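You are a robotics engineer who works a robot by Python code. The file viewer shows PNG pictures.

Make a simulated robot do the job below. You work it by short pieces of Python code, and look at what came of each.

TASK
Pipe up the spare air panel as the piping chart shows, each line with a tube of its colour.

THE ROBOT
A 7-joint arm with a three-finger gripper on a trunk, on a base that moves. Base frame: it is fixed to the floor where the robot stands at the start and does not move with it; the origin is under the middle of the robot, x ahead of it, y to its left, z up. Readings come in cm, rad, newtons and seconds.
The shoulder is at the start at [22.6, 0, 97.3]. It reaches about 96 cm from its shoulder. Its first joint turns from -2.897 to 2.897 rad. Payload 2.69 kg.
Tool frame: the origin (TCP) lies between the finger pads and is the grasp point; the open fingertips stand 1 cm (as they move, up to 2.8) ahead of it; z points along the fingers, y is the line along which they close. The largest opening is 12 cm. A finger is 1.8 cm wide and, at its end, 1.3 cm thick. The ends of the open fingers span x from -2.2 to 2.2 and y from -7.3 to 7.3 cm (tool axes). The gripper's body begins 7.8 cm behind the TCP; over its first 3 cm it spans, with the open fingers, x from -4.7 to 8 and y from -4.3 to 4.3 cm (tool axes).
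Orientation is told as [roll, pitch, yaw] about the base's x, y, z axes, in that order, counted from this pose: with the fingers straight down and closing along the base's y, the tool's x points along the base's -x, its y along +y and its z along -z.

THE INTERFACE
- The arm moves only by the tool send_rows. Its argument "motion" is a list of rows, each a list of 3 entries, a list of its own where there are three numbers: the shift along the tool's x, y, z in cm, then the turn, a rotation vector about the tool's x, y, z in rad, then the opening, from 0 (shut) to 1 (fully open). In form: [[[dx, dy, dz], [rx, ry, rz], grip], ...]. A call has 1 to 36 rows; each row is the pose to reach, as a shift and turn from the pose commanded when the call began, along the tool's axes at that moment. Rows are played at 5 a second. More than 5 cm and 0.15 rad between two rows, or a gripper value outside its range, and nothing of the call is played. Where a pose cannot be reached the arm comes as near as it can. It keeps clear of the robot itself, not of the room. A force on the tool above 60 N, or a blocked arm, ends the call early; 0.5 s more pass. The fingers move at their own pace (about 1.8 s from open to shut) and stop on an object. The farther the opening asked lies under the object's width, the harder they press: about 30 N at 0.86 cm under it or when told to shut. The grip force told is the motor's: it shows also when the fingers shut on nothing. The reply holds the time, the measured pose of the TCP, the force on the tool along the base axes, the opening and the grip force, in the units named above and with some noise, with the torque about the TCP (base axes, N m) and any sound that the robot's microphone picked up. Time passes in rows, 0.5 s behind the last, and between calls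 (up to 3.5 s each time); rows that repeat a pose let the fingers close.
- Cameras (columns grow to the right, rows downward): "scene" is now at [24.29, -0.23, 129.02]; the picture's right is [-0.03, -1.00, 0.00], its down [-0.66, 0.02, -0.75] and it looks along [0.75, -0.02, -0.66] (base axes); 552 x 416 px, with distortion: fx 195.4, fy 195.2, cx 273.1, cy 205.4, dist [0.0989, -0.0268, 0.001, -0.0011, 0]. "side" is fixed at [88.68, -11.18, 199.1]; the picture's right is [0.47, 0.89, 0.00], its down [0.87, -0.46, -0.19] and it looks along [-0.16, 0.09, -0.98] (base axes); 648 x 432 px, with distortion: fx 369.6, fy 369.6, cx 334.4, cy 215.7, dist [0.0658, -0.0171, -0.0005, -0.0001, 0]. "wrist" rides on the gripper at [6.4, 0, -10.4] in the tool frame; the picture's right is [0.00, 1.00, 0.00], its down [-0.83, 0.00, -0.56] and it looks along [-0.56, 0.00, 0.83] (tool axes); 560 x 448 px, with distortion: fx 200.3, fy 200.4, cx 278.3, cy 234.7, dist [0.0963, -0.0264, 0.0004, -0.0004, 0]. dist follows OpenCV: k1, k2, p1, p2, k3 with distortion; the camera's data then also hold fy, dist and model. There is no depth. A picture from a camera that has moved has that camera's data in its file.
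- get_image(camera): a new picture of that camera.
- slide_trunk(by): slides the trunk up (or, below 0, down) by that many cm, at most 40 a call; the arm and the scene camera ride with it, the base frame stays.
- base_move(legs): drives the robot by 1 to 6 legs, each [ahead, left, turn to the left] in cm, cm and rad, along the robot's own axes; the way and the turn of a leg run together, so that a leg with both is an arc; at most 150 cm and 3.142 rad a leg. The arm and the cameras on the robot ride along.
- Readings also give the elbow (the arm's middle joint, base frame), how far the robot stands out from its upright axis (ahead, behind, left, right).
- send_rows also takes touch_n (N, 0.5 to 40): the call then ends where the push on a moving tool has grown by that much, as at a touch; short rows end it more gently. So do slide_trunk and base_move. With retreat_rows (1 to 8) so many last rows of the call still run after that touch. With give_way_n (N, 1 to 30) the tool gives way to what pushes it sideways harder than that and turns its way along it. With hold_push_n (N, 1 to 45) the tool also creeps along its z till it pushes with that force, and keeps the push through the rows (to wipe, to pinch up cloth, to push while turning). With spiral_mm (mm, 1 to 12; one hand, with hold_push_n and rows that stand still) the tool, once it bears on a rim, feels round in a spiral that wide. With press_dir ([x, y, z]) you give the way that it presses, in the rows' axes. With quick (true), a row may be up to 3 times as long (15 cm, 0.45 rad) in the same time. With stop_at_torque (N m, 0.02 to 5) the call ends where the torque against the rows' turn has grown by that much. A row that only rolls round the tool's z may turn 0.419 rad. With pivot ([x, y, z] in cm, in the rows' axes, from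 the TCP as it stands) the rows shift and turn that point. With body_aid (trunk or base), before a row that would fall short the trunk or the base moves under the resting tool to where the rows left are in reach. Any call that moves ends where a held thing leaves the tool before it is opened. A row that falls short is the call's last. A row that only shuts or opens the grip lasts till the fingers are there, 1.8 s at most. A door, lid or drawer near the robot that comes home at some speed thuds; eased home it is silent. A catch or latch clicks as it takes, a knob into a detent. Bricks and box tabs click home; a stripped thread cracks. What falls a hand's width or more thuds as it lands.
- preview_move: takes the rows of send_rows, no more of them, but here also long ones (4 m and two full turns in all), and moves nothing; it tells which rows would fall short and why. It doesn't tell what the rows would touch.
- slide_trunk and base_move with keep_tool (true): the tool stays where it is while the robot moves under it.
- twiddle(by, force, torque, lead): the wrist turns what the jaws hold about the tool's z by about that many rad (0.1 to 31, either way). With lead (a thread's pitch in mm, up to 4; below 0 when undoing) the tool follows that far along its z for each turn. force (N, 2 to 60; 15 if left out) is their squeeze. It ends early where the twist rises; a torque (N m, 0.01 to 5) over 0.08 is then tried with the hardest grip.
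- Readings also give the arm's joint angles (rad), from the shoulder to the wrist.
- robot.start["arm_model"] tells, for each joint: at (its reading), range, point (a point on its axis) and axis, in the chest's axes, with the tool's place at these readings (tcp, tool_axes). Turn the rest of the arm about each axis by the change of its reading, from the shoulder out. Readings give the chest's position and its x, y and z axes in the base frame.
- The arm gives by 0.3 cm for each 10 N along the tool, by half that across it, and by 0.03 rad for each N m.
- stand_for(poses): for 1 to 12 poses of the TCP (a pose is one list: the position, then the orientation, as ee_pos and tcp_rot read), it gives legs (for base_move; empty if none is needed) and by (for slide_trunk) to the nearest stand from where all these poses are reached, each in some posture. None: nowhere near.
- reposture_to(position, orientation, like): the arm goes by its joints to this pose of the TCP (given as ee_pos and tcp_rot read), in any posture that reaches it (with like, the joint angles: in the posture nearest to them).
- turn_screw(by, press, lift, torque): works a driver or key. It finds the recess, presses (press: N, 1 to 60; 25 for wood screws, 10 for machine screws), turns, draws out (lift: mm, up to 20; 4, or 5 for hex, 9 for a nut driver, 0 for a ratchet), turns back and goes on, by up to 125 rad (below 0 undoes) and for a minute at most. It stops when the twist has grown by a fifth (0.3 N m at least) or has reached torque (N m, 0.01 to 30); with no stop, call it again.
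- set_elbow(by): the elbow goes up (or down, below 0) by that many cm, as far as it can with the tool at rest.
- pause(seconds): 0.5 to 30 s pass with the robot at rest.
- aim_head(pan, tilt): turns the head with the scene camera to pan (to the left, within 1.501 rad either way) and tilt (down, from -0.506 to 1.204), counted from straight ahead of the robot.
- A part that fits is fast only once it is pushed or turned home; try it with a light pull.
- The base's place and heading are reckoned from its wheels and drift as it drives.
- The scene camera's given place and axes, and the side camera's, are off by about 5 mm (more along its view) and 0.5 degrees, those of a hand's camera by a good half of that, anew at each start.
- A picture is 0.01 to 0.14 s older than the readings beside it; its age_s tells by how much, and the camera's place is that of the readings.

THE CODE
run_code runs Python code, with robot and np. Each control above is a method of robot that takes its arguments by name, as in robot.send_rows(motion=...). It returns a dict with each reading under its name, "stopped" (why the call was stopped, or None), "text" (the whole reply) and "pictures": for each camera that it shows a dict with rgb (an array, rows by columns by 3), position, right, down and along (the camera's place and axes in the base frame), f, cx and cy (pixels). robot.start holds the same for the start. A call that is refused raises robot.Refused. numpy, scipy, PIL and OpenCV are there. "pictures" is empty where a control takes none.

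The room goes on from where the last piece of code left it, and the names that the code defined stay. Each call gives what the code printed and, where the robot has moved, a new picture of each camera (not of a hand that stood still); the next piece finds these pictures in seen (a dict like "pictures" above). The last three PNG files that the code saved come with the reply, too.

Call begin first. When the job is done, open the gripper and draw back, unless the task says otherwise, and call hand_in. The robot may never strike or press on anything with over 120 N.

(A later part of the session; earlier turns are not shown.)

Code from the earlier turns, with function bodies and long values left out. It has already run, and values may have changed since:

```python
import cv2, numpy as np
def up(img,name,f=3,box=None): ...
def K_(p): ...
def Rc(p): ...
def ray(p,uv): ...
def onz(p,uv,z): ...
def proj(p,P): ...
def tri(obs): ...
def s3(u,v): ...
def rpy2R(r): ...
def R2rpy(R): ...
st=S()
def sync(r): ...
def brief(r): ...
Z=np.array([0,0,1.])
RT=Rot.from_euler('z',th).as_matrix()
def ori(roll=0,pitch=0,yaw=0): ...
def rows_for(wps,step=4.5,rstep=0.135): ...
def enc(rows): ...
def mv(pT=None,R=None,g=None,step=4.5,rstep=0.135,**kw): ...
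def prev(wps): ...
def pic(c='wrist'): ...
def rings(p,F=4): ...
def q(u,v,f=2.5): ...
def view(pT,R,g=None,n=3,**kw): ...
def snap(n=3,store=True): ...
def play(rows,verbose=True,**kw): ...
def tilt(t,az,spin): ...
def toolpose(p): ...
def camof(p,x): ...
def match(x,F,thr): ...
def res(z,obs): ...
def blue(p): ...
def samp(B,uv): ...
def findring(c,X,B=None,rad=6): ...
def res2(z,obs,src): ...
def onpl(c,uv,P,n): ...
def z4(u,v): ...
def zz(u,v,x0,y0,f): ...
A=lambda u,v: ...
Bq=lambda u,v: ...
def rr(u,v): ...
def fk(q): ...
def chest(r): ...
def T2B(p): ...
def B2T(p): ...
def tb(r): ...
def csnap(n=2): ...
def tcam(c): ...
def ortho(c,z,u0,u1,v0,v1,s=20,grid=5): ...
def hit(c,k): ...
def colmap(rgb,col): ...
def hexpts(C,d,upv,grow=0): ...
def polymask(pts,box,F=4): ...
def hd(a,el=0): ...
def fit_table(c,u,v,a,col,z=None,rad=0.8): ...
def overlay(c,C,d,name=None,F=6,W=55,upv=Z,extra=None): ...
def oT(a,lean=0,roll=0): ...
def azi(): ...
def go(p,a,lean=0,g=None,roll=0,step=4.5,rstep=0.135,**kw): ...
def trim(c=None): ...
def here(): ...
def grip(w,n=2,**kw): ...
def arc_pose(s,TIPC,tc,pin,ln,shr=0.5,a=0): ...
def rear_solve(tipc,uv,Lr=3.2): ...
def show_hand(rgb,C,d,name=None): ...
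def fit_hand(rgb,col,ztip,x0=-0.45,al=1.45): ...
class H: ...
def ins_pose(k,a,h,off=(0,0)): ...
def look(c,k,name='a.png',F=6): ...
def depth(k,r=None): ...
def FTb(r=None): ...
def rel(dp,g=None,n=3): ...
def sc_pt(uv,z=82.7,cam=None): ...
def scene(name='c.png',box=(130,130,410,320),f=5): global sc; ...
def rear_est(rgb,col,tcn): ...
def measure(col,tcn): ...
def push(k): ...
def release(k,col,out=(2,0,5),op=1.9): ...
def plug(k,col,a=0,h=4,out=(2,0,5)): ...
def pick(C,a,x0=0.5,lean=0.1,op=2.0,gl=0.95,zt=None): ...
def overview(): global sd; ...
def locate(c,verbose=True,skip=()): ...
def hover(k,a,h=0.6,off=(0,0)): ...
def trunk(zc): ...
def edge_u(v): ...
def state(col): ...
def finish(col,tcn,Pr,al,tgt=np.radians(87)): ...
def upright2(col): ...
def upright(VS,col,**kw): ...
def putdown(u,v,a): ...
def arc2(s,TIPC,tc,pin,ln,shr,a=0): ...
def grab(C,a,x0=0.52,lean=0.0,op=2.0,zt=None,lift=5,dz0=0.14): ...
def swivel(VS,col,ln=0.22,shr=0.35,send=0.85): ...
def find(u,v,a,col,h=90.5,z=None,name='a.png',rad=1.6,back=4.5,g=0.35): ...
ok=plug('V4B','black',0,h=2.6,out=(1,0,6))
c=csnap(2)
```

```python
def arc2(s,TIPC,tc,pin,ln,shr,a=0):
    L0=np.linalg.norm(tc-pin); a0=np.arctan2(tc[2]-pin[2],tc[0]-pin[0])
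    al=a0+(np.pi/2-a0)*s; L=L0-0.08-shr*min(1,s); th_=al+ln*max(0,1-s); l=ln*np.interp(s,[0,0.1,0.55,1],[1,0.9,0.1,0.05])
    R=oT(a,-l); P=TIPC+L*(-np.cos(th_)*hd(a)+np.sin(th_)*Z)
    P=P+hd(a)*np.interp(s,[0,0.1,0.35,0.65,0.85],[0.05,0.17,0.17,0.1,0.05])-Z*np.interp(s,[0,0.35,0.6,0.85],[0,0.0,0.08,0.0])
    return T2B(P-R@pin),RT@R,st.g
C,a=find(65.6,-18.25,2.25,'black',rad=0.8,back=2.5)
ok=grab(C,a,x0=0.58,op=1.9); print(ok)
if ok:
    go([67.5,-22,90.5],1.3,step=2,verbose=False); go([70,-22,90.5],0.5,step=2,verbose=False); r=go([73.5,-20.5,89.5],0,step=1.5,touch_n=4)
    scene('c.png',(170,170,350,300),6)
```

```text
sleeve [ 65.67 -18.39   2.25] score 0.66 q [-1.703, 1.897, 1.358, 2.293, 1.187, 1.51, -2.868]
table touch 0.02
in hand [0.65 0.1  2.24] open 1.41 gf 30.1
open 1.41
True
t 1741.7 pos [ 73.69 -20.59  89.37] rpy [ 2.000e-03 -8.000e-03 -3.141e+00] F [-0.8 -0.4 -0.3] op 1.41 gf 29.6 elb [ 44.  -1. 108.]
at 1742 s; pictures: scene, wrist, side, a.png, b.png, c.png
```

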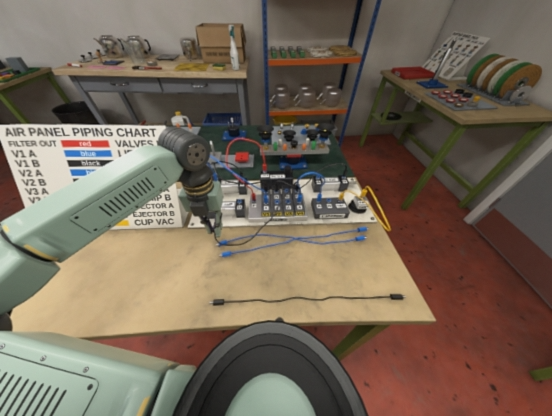

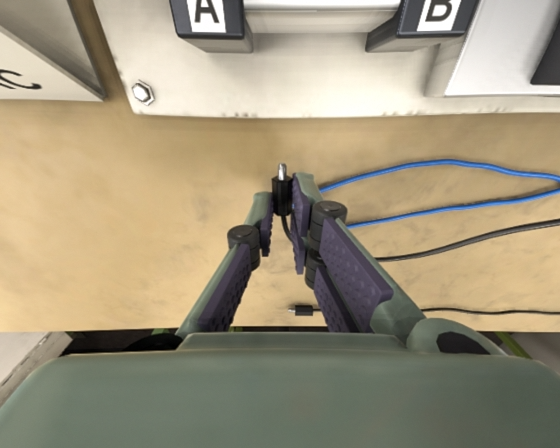

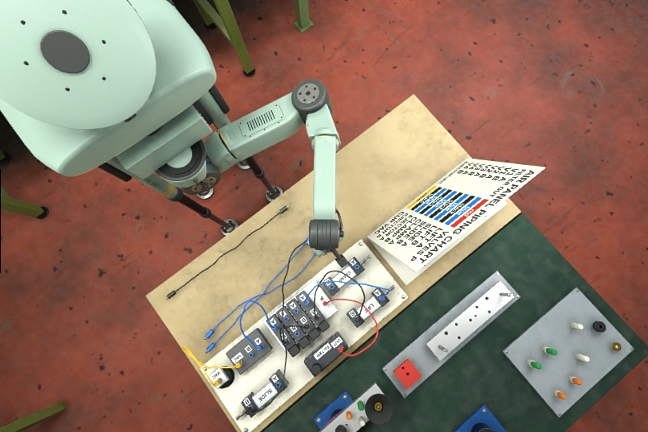

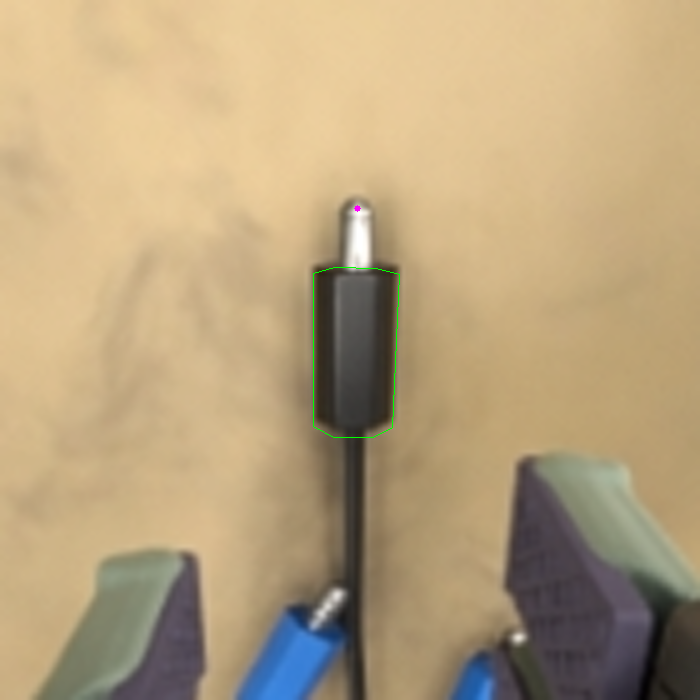

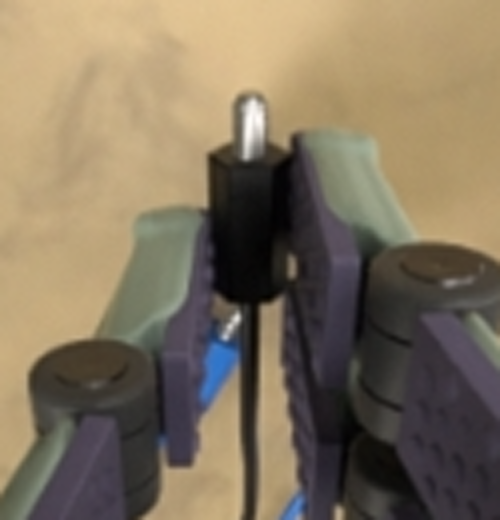

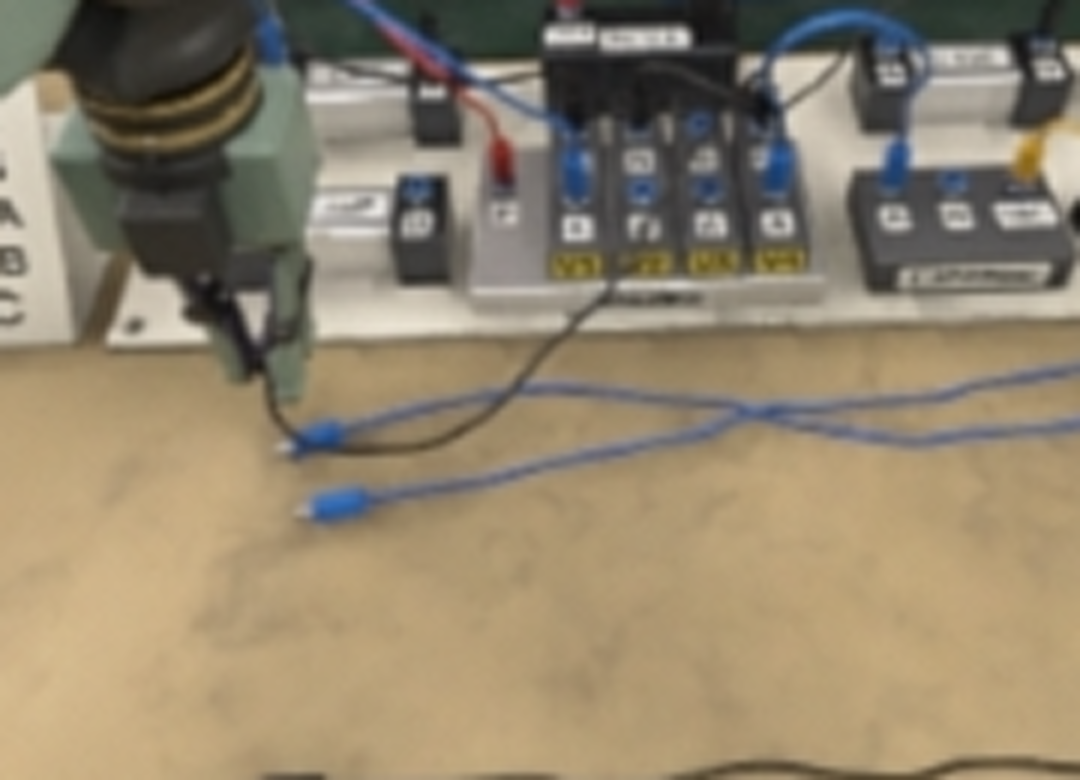

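```python
ok=upright(-20.0,'black'); print(ok)
def route(ps,a=0,step=2.5,tn=5):
    for p in ps:
        r=go(p,a,step=step,touch_n=tn,verbose=False)
        if r['stopped']: print('stopped on the way to',p,'at',np.round(here(),1),FTb()); return False
    return True
if ok:
    ok=route([[72,-22,91],[70,-32,98],[75,-39,108],[82,-48,109],[84,-57.5,108]])
    scene('c.png',(190,110,410,280),5)
```

```text
floor -0.07 wall -0.1 gf 13.2 tip height 0.38  F [-2.9 -0.4  2.6] 1.31 F [-3.4  0.6 -0.3] 1.23 F [-3.5  0.1 -1.6] 1.23
tip [0.58 0.02 4.19] rear [0.7  0.   0.99] al 92 g 5.1 F [-6.6  0.9  5.3] 1.23
tip [0.51 0.01 4.12] rear [0.63 0.   0.92] al 92 g 4.6 F [-3.8  0.3 10.7] 1.23
ztip 4.21 x 0.49 wall x 0.51 al 93.6 [2.1 5. ] open 1.23
tip [0.48 0.   4.28] al 92.9 agree True
True
at 1796 s; pictures: scene, wrist, side, b.png, a.png, c.png
```

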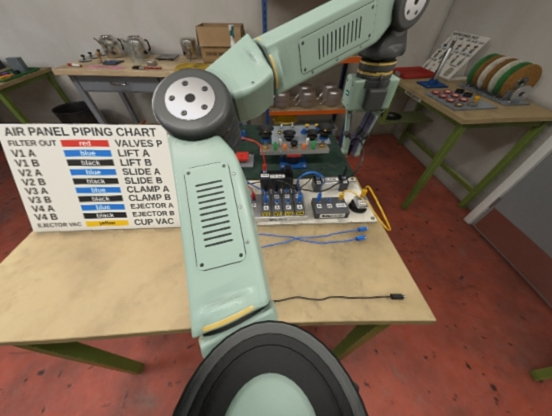

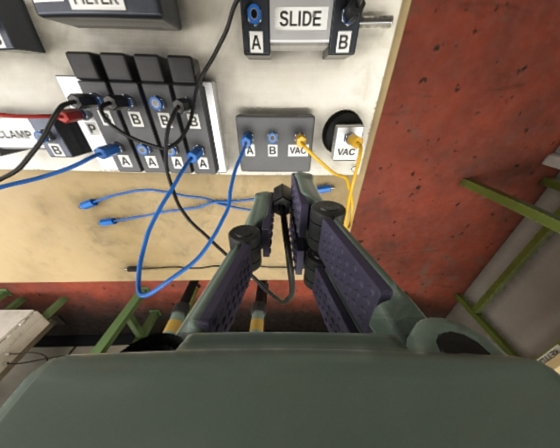

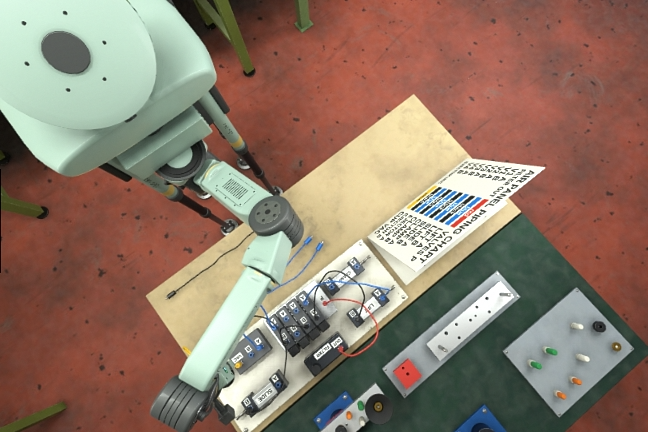

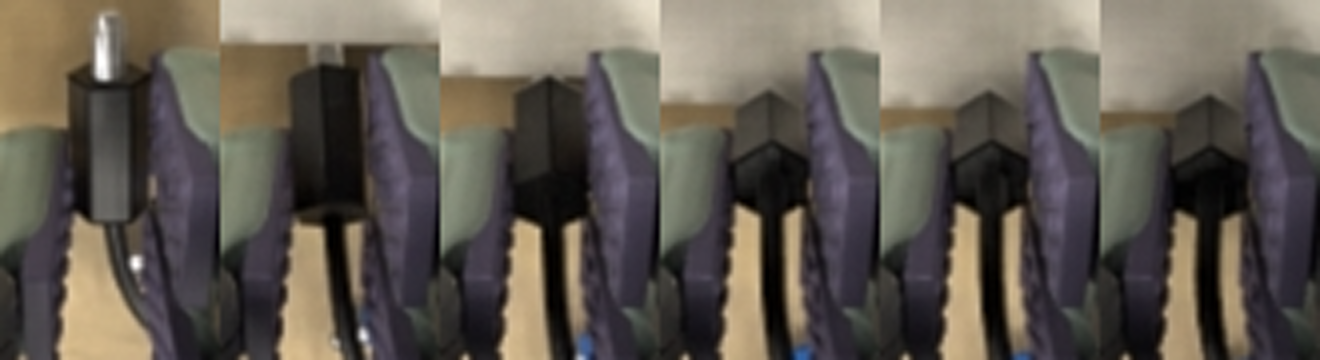

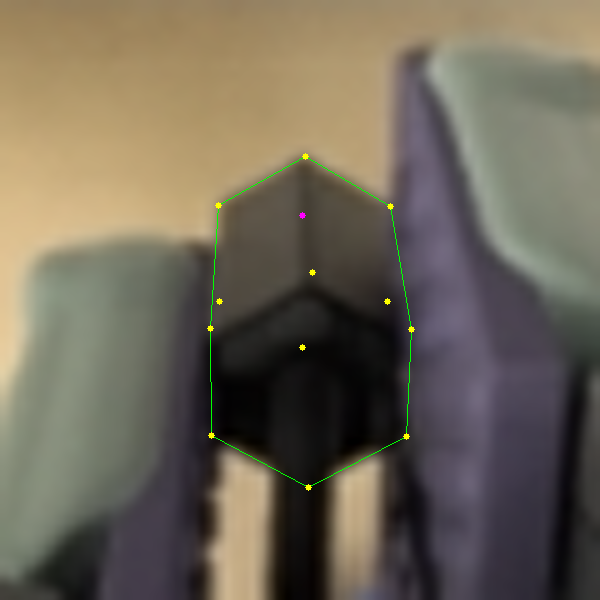

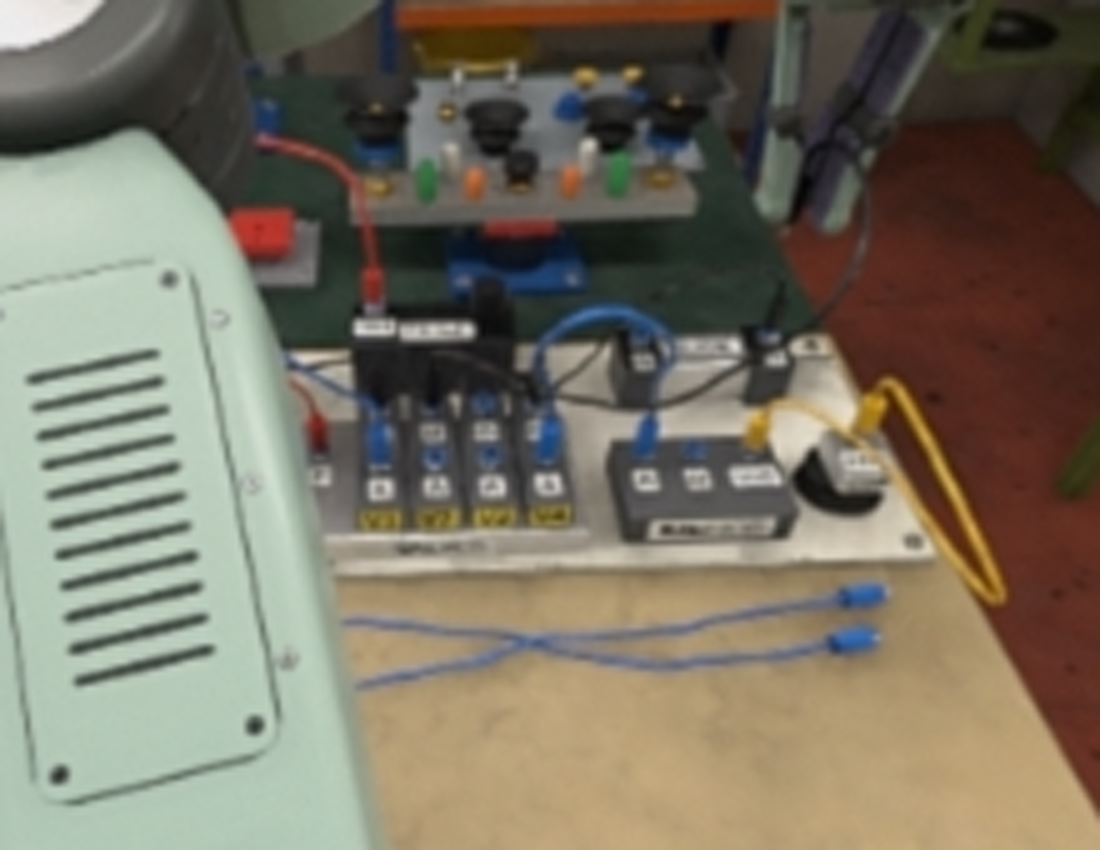

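```python
ok=route([[84.7,-56.5,99]],step=2)
if ok: ok=plug('EB','black',0,h=3.5,out=(2,0,7))
print(ok); scene('c.png',(190,110,410,280),5)
```

```text
t 1802.3 pos [ 84.56 -56.33  95.03] rpy [-2.00e-03  4.90e-02 -3.14e+00] F [-0.8 -0.1 -0.5] op 1.23 gf 30.0 elb [ 68. -24. 116.] 
rings ['V2A'] corr [ 0.06 -0.04 -0.03] res 0.1
no rings
tip-ring [-0.14  0.07  0.7 ]
first touch [-0.06 -0.08 -0.33] [ 0.   0.2 -0.6] True
   [ 1.1 -2.1  2.4] [-0.07 -0.08 -0.33]  
   [ 0.  -0.9  4.8] [-0.09 -0.07 -0.3 ]  
   [-2.1  0.2  7.3] [ 0.04 -0.02 -0.43]  
   [-0.3  0.3  9.1] [-0.15 -0.01 -0.55]  
   [-1.8  1.9 11.6] [-0.11 -0.02 -0.53]  
   [-1.6  1.1  8.6] [-0.07 -0.01 -0.81] ['heard: snap'] 
   [-0.4 -0.  10.7] [-0.03 -0.09 -0.9 ]  
   [ 0.1 -0.2 13. ] [-0.03 -0.09 -0.9 ]  
   [-0.1  0.1 16.8] [-0.02 -0.08 -0.9 ]  
pull [-0.4  0.1 -5.7] [-0.03 -0.09 -0.9 ] []
t 1827.6 pos [ 86.28 -56.39 100.33] rpy [0.007 0.052 3.134] F [-0.3  0.5 -0.4] op 1.93 gf 0.1 elb [ 68. -25. 117.] 
True
at 1828 s; pictures: scene, wrist, side, a.png, c.png
```

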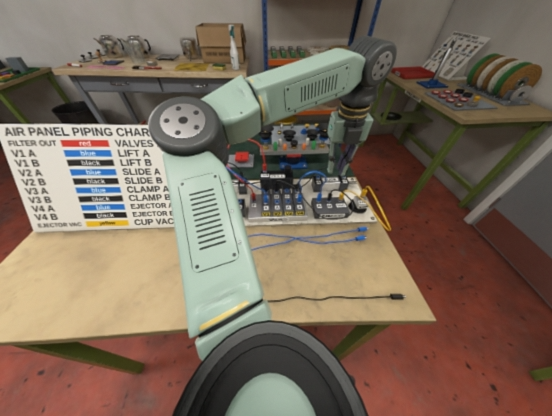

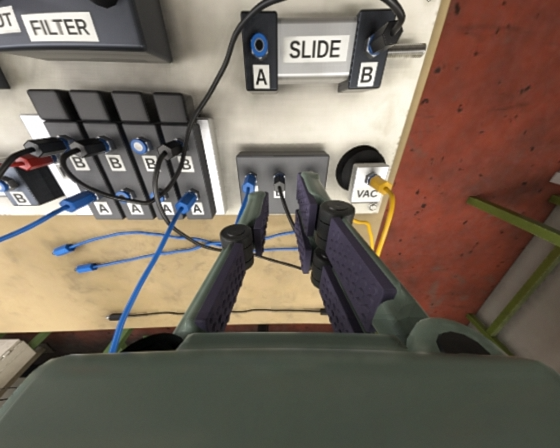

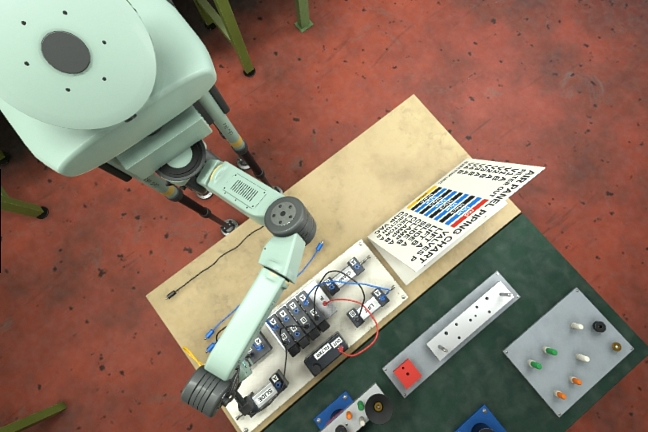

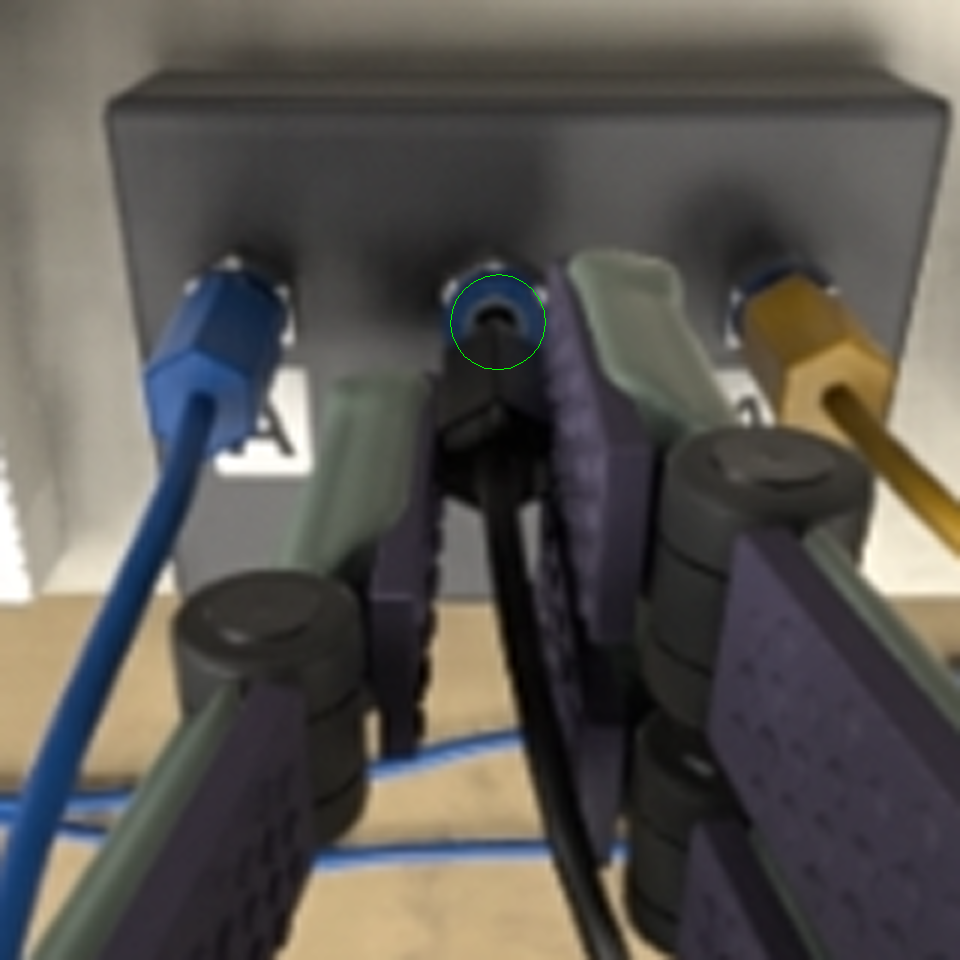

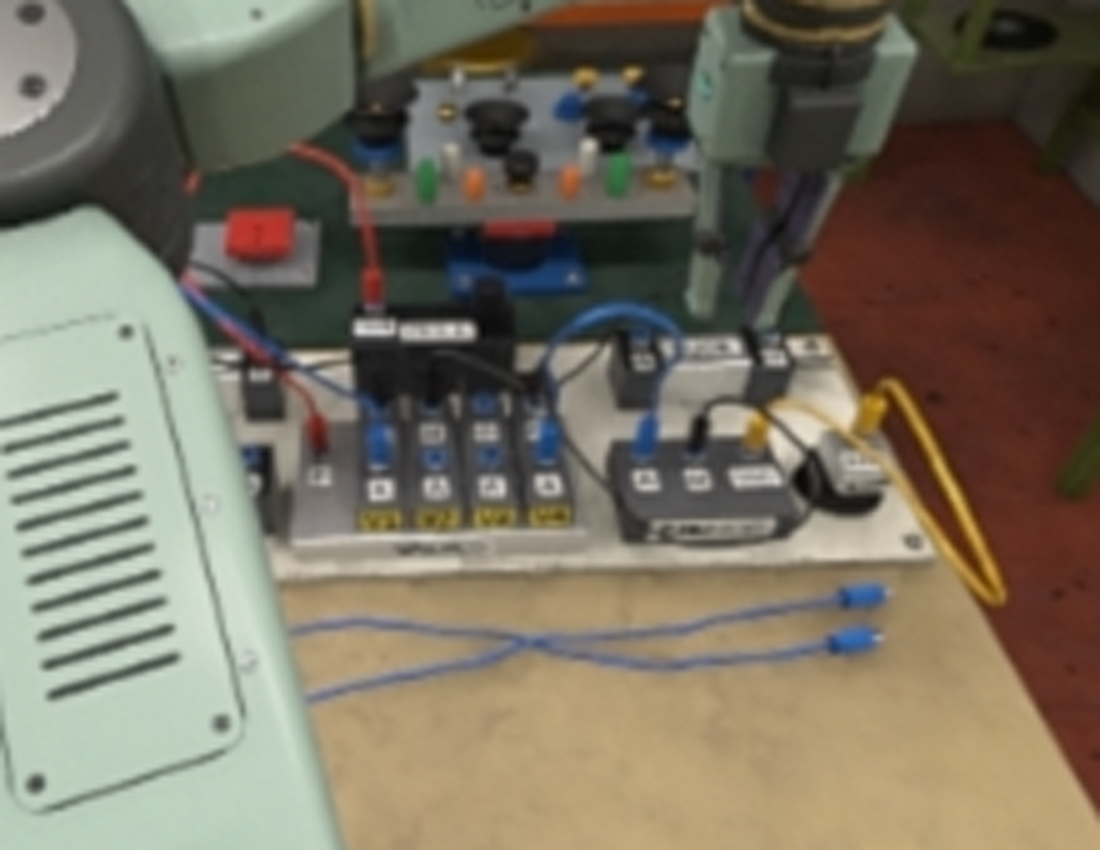

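```python
route([[86,-55,108],[74,-40,109]]); go([66,-28,102],1.0,verbose=False); go([67,-26,95],1.68,g=0.3,verbose=False)
C,a=find(68.5,-23.9,1.68,'blue',rad=0.8,back=2.5)
ok=grab(C,a,x0=0.3,op=1.9,dz0=0.05); print(ok)
if ok:
    route([[63,-12,89],[61,0,89],[61,11,89]],a=1.68,step=2.0)
    overview()
```

```text
sleeve [ 68.6  -23.9    1.74] score 0.79 q [-1.527, 1.88, 1.328, 2.318, 1.182, 1.534, -2.498]
table touch 0.03
in hand [ 0.57 -0.04  2.24] open 1.42 gf 29.7
open 1.42
True
at 1871 s; pictures: scene, wrist, side, b.png, a.png, c.png
```

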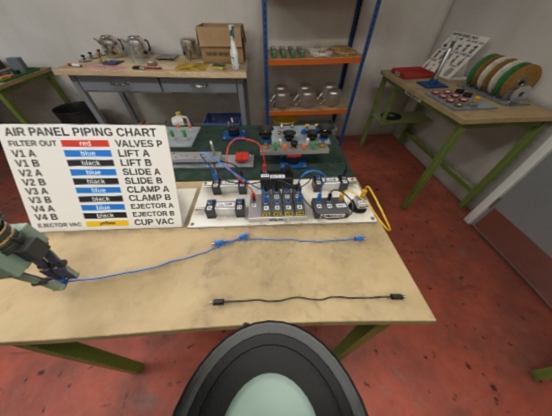

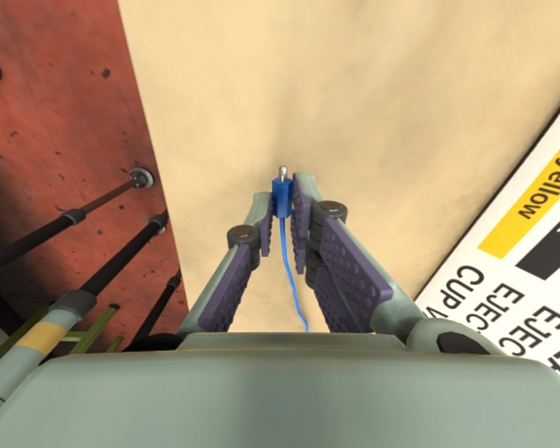

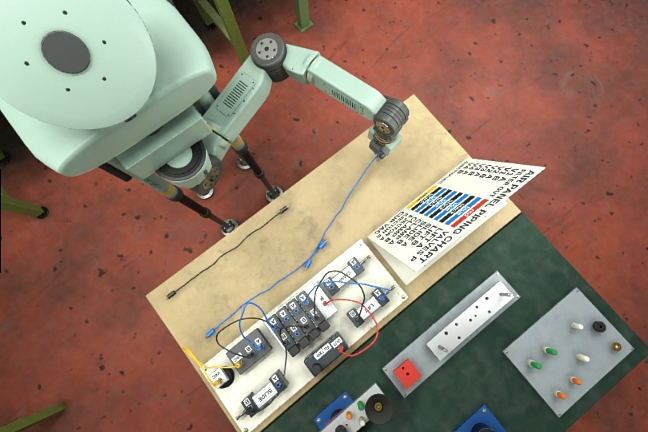

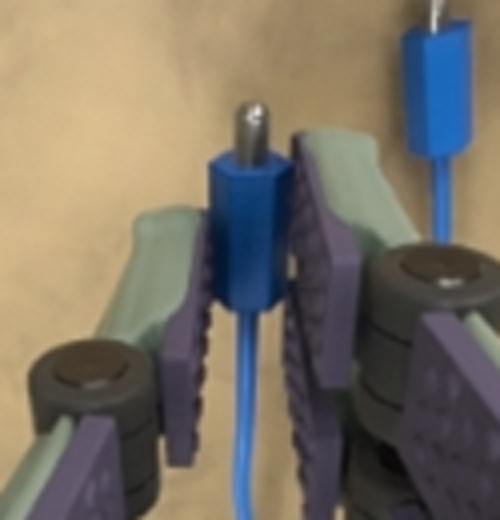

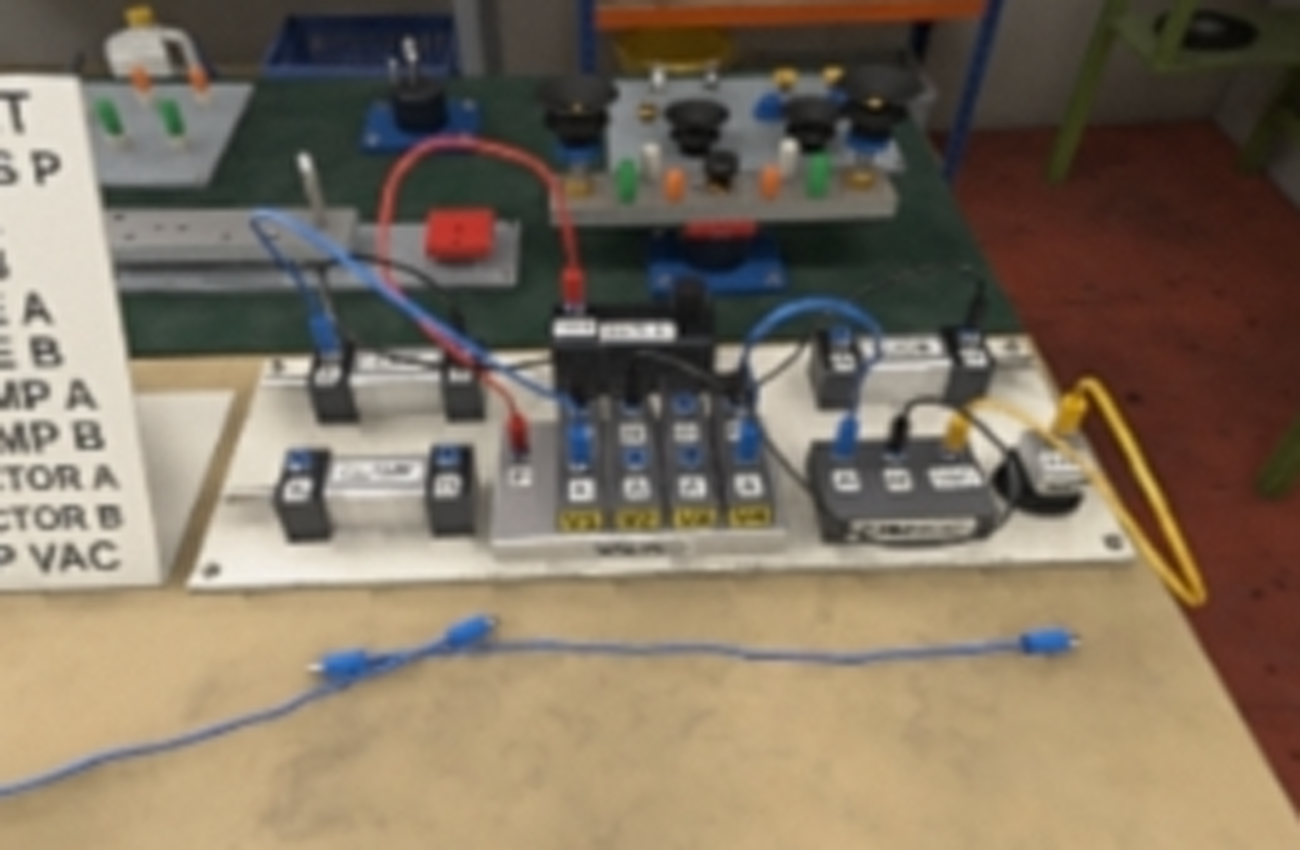

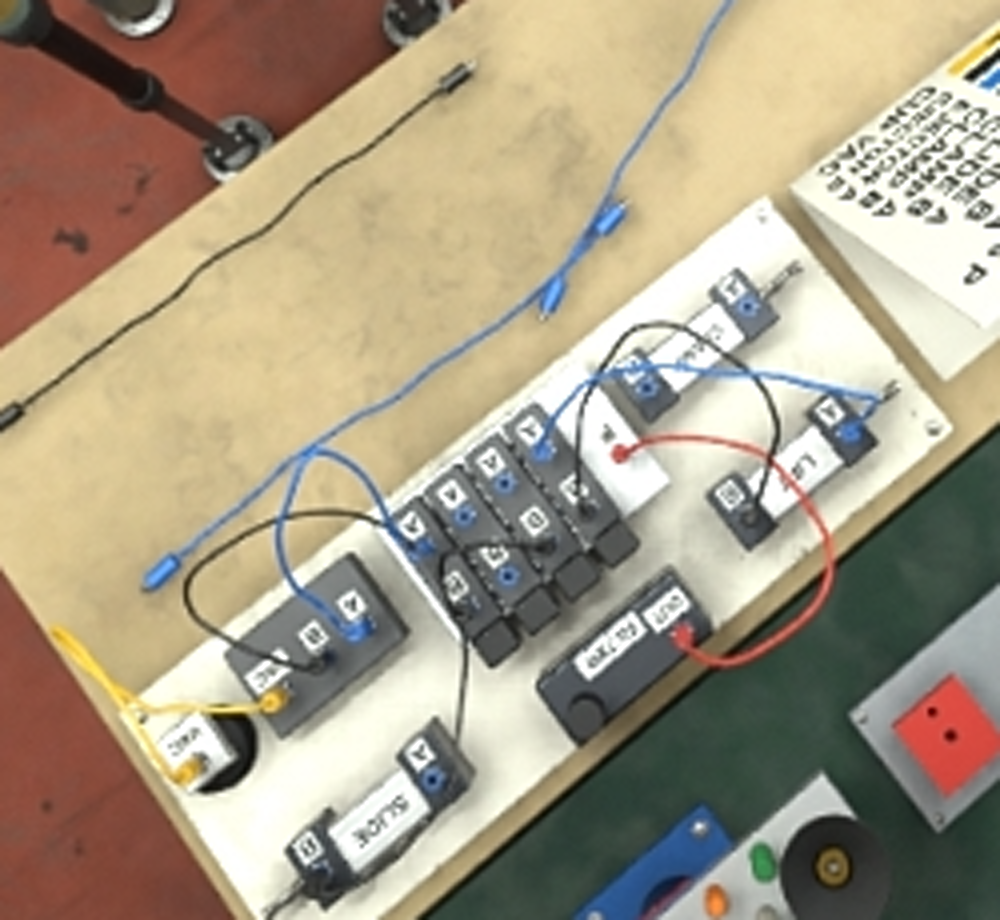

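```python
route([[61,-2,104],[61,-10,114],[60,-10,119]],a=1.68,step=2.0)
scene('a.png',(130,150,350,320),5)
route([[58,-5,119],[58,3,114]],a=1.68,step=1.5)
scene('b.png',(130,150,350,320),5)
```

```text
at 1885 s; pictures: scene, wrist, side, a.png, b.png
```

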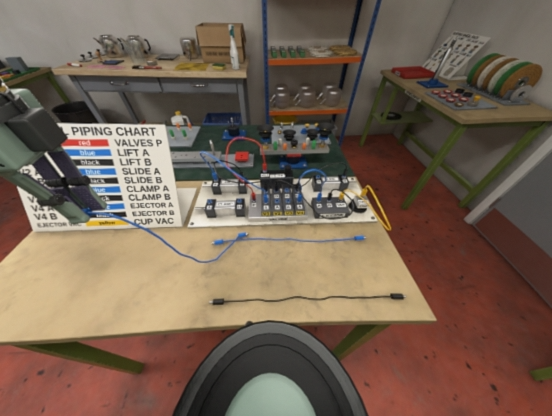

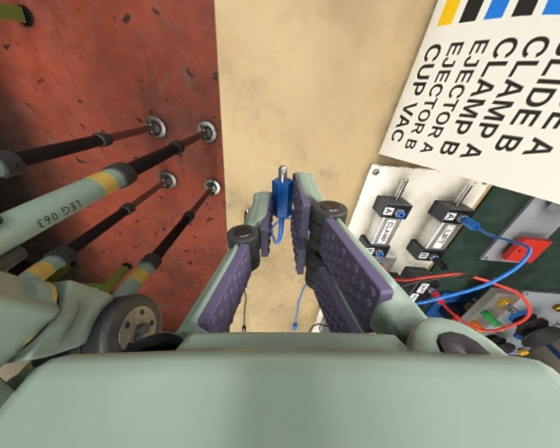

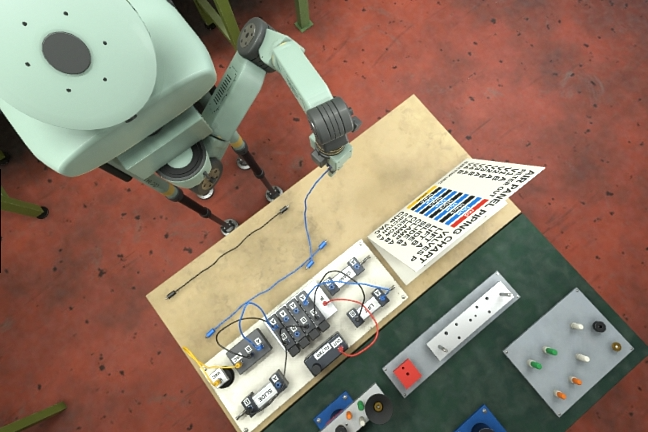

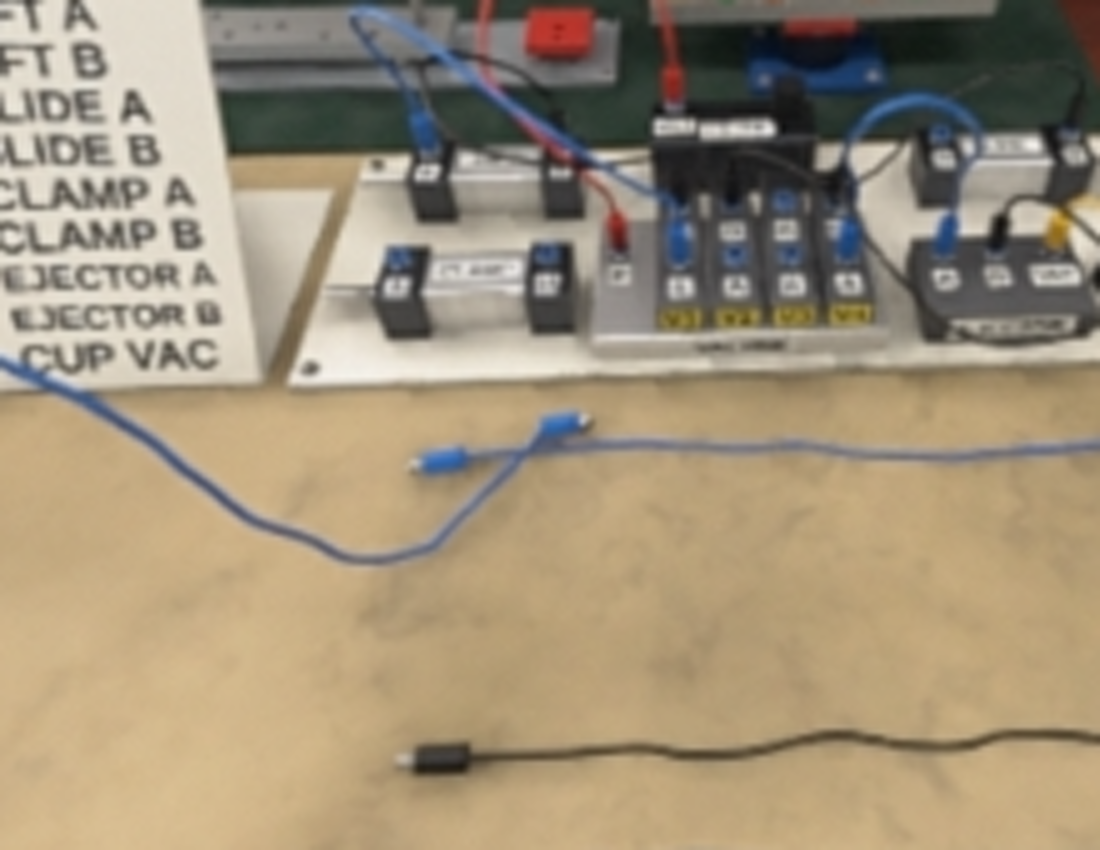

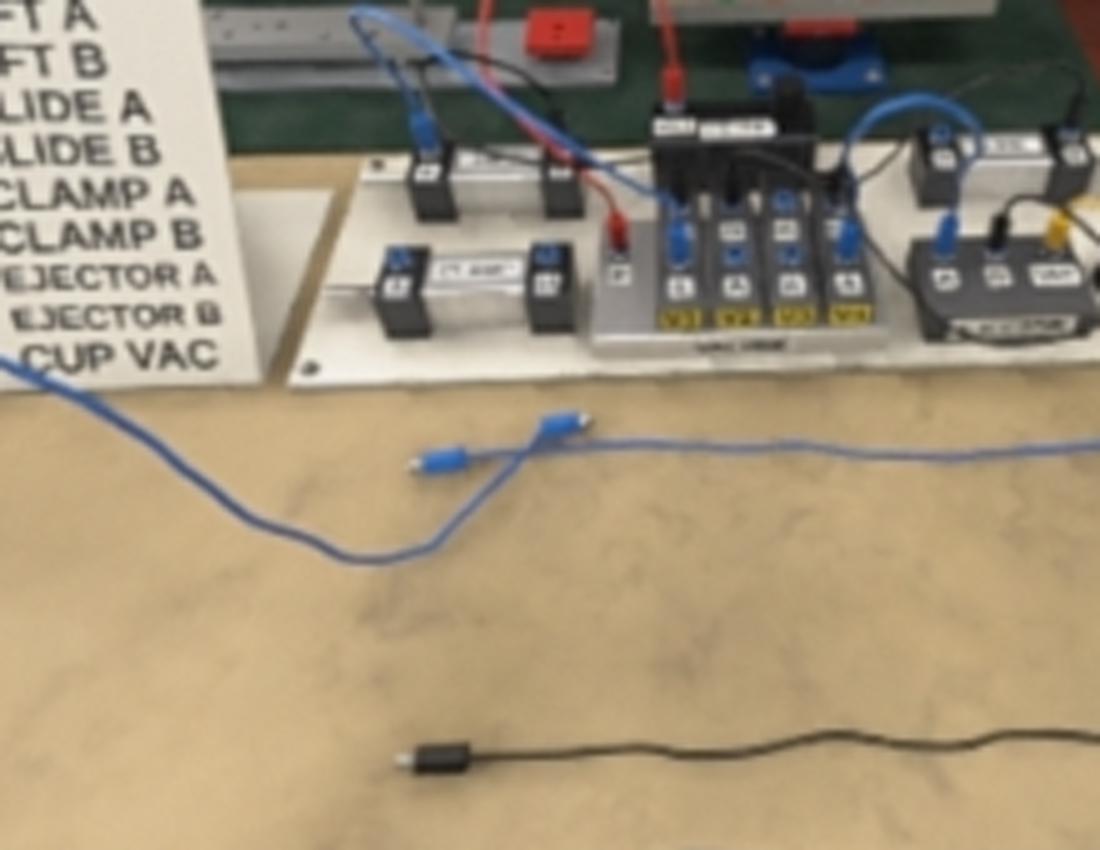

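```python
print(here()); print(st.r['text'])
```

```text
[ 60.87485403  -7.95108285 111.28      ]
time: 1884.8
ee_pos: [61.22, 3.15, 111.28]
tcp_rot: [0.006, 0.001, -1.284]
ft_force: [-0.5, -0.8, 0.4]
torque: [0.01, -0.02, -0.01]
opening: 1.42
grasp_force: 29.3
joint angles: [-1.89, 1.943, 0.937, 1.847, 0.99, 2.011, -1.89]
elbow: [29.14, 0.78, 117.53]
out of reach, approached as far as the arm can: row 1 (row 1: the arm would meet the robot's body; short by 1.4 cm and 0.0 rad)
joints allow a turn about the tool's z of: [4.887, 0.0]
trunk travel left (down, up): [-60.2, 1.1]
robot x, y, heading: [20.69, -33.53, 0.186]
stands out: [51.1, 30.6, 39.0, 30.6]
chest position: [32.84, -30.75, 102.53]
chest axes: [[0.9833, 0.1821, 0.0], [-0.1821, 0.9833, 0.0], [0.0, 0.0, 1.0]]
head pan, tilt: [-0.031, 0.799]
at 1885 s; pictures: none, as the robot has not moved
```

```python
def route(ps,a=0,step=2.5,tn=5):
    for p in ps:
        r=go(p,a,step=step,touch_n=tn,verbose=False)
        if r['stopped'] or not st.ok: print('stopped/short on the way to',p,'at',np.round(here(),1),FTb(),[l for l in r['text'].split('\n') if 'reach' in l]); return False
    return True
def prev(ps,a):
    print(robot.preview_move(motion=enc(rows_for([(T2B(p),RT@oT(a),st.g) for p in ps],step=15,rstep=0.5)))['text'])
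ps=[[60,-6,106],[54,0,101],[51,5,100],[51,9,98]]
prev(ps,1.68)
ok=route(ps,a=1.68,step=1.5)
scene('a.png',(130,150,350,320),5)
```

```text
would fall short: row 2, 3, 4 (row 2: the arm would meet the robot's body; short by 1.1 cm and 0.0 rad; another posture of the arm reaches the last pose; with body_aid the robot looks for a place from which the rows are in reach)
>> ["out of reach, approached as far as the arm can: row 7 (row 7: the arm would meet the robot's body; short by 0.6 cm and 0.0 rad)"]
stopped/short on the way to [51, 5, 100] at [ 54.   -0.4 101.1] [ 0.33982861 -0.36676494  0.4       ] ["out of reach, approached as far as the arm can: row 1 (row 1: the arm would meet the robot's body; short by 1.4 cm and 0.0 rad)"]
at 1893 s; pictures: scene, wrist, side, a.png
```

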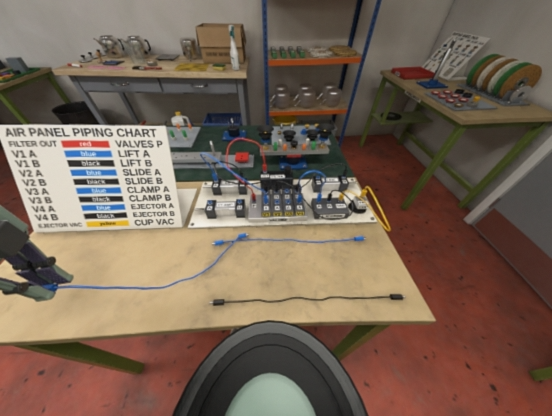

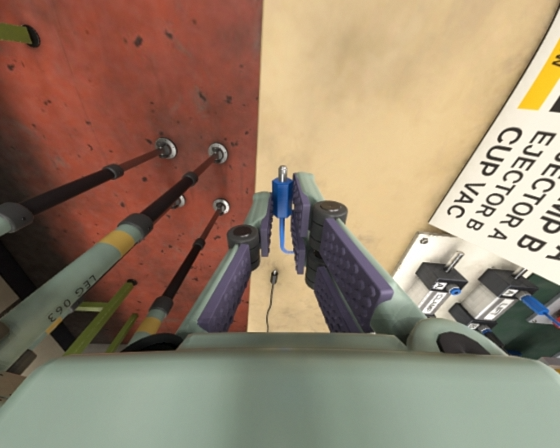

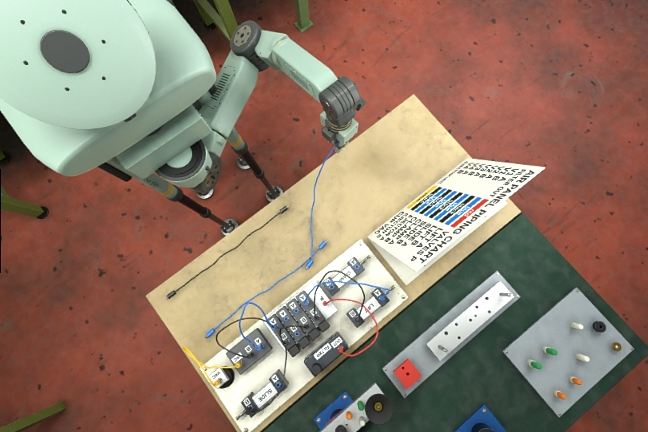

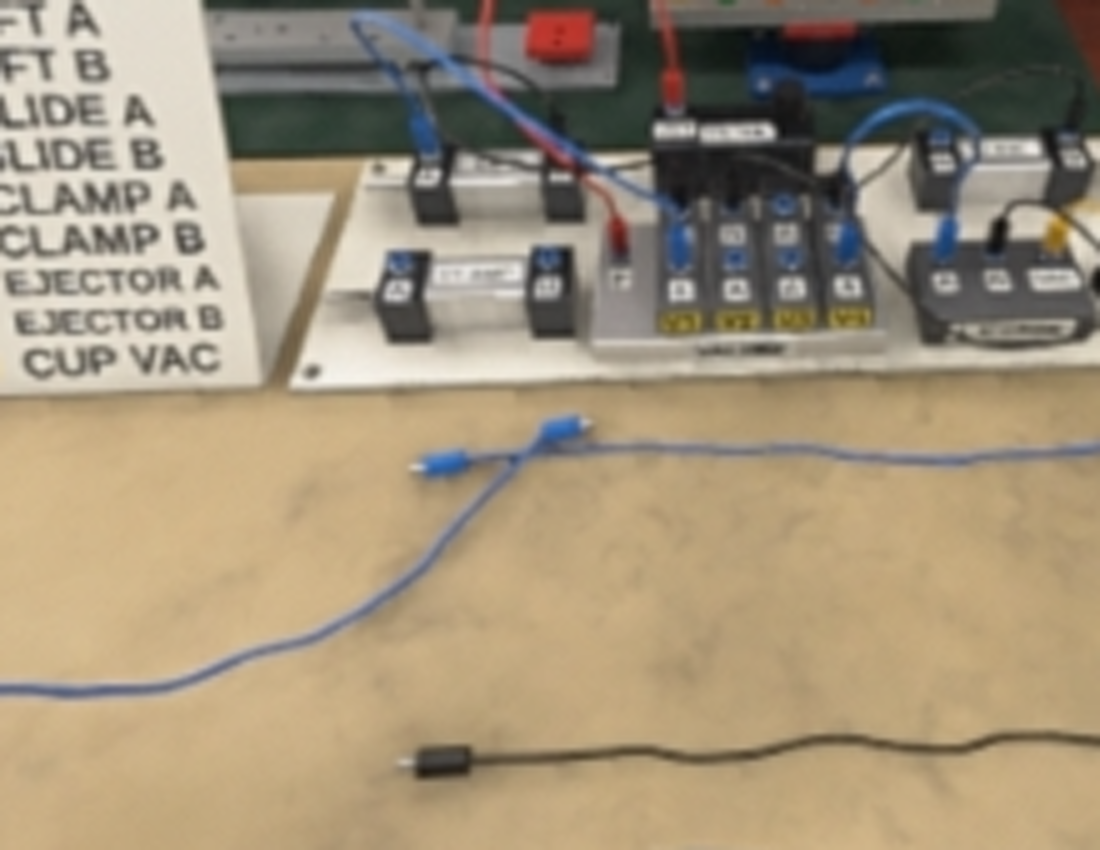

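```python
ims=[]
for p in([56,4,101],[56,8,100],[56,12,98],[57,17,95]):
    ok=route([p],a=1.68,step=1.2); ims.append(pic('scene')['rgb'][215:285,180:280])
    if not ok: break
up(np.vstack([np.hstack(ims[:2]),np.hstack(ims[2:4])]) if len(ims)==4 else np.hstack(ims),'a.png',6)
```

```text
at 1902 s; pictures: scene, wrist, side, a.png
```

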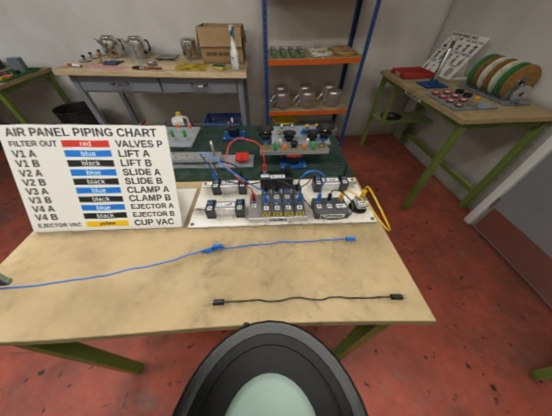

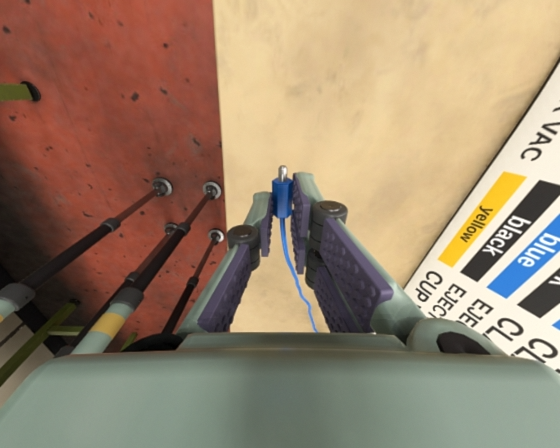

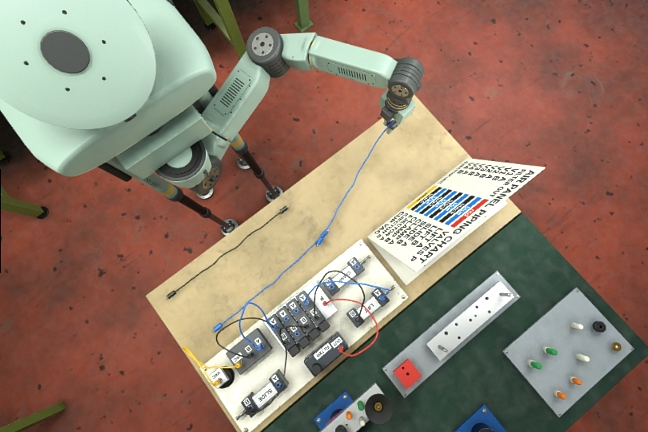

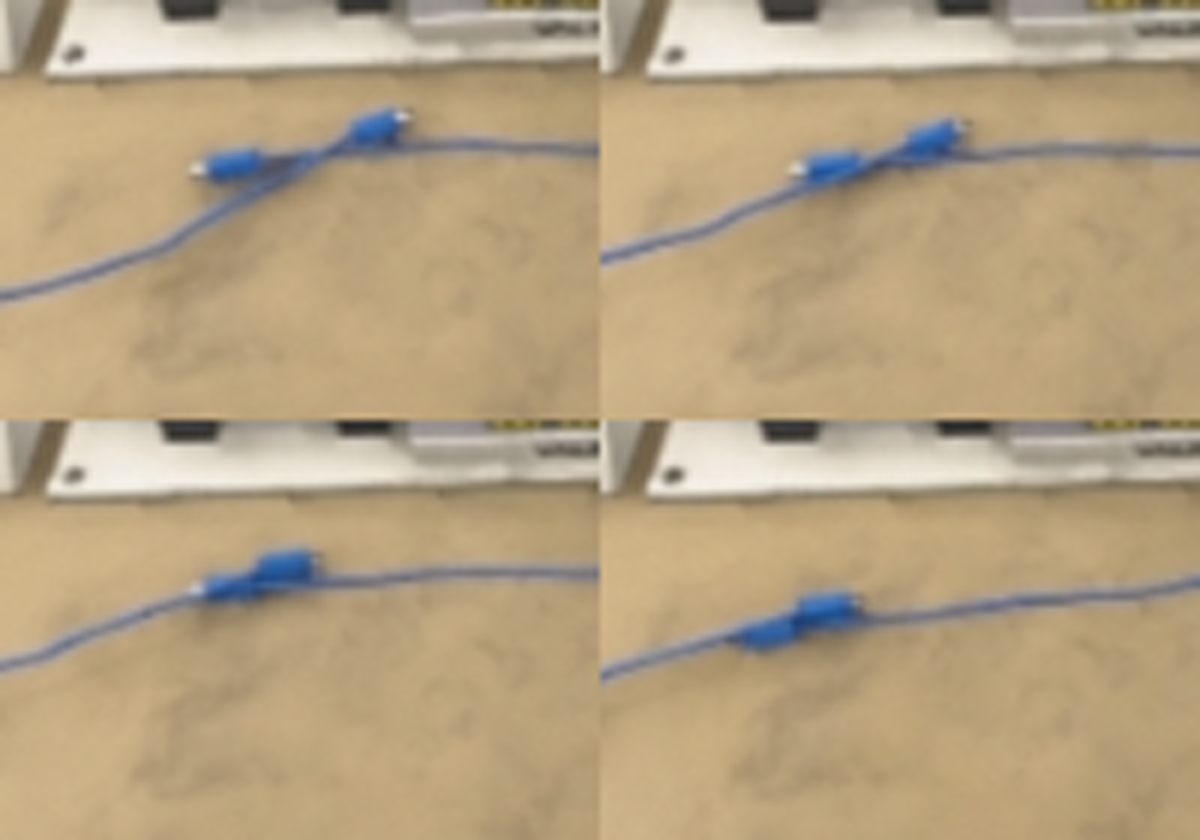

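```python
ims=[]
for p in([63,16,91],[70,17,89],[70.5,21,89],[69,26,89]):
    ok=route([p],a=1.6,step=1.5); ims.append(pic('scene')['rgb'][215:285,160:260])
    if not ok: break
up(np.vstack([np.hstack(ims[:2]),np.hstack(ims[2:4])]) if len(ims)==4 else np.hstack(ims),'a.png',6)
```

```text
at 1914 s; pictures: scene, wrist, side, a.png
```

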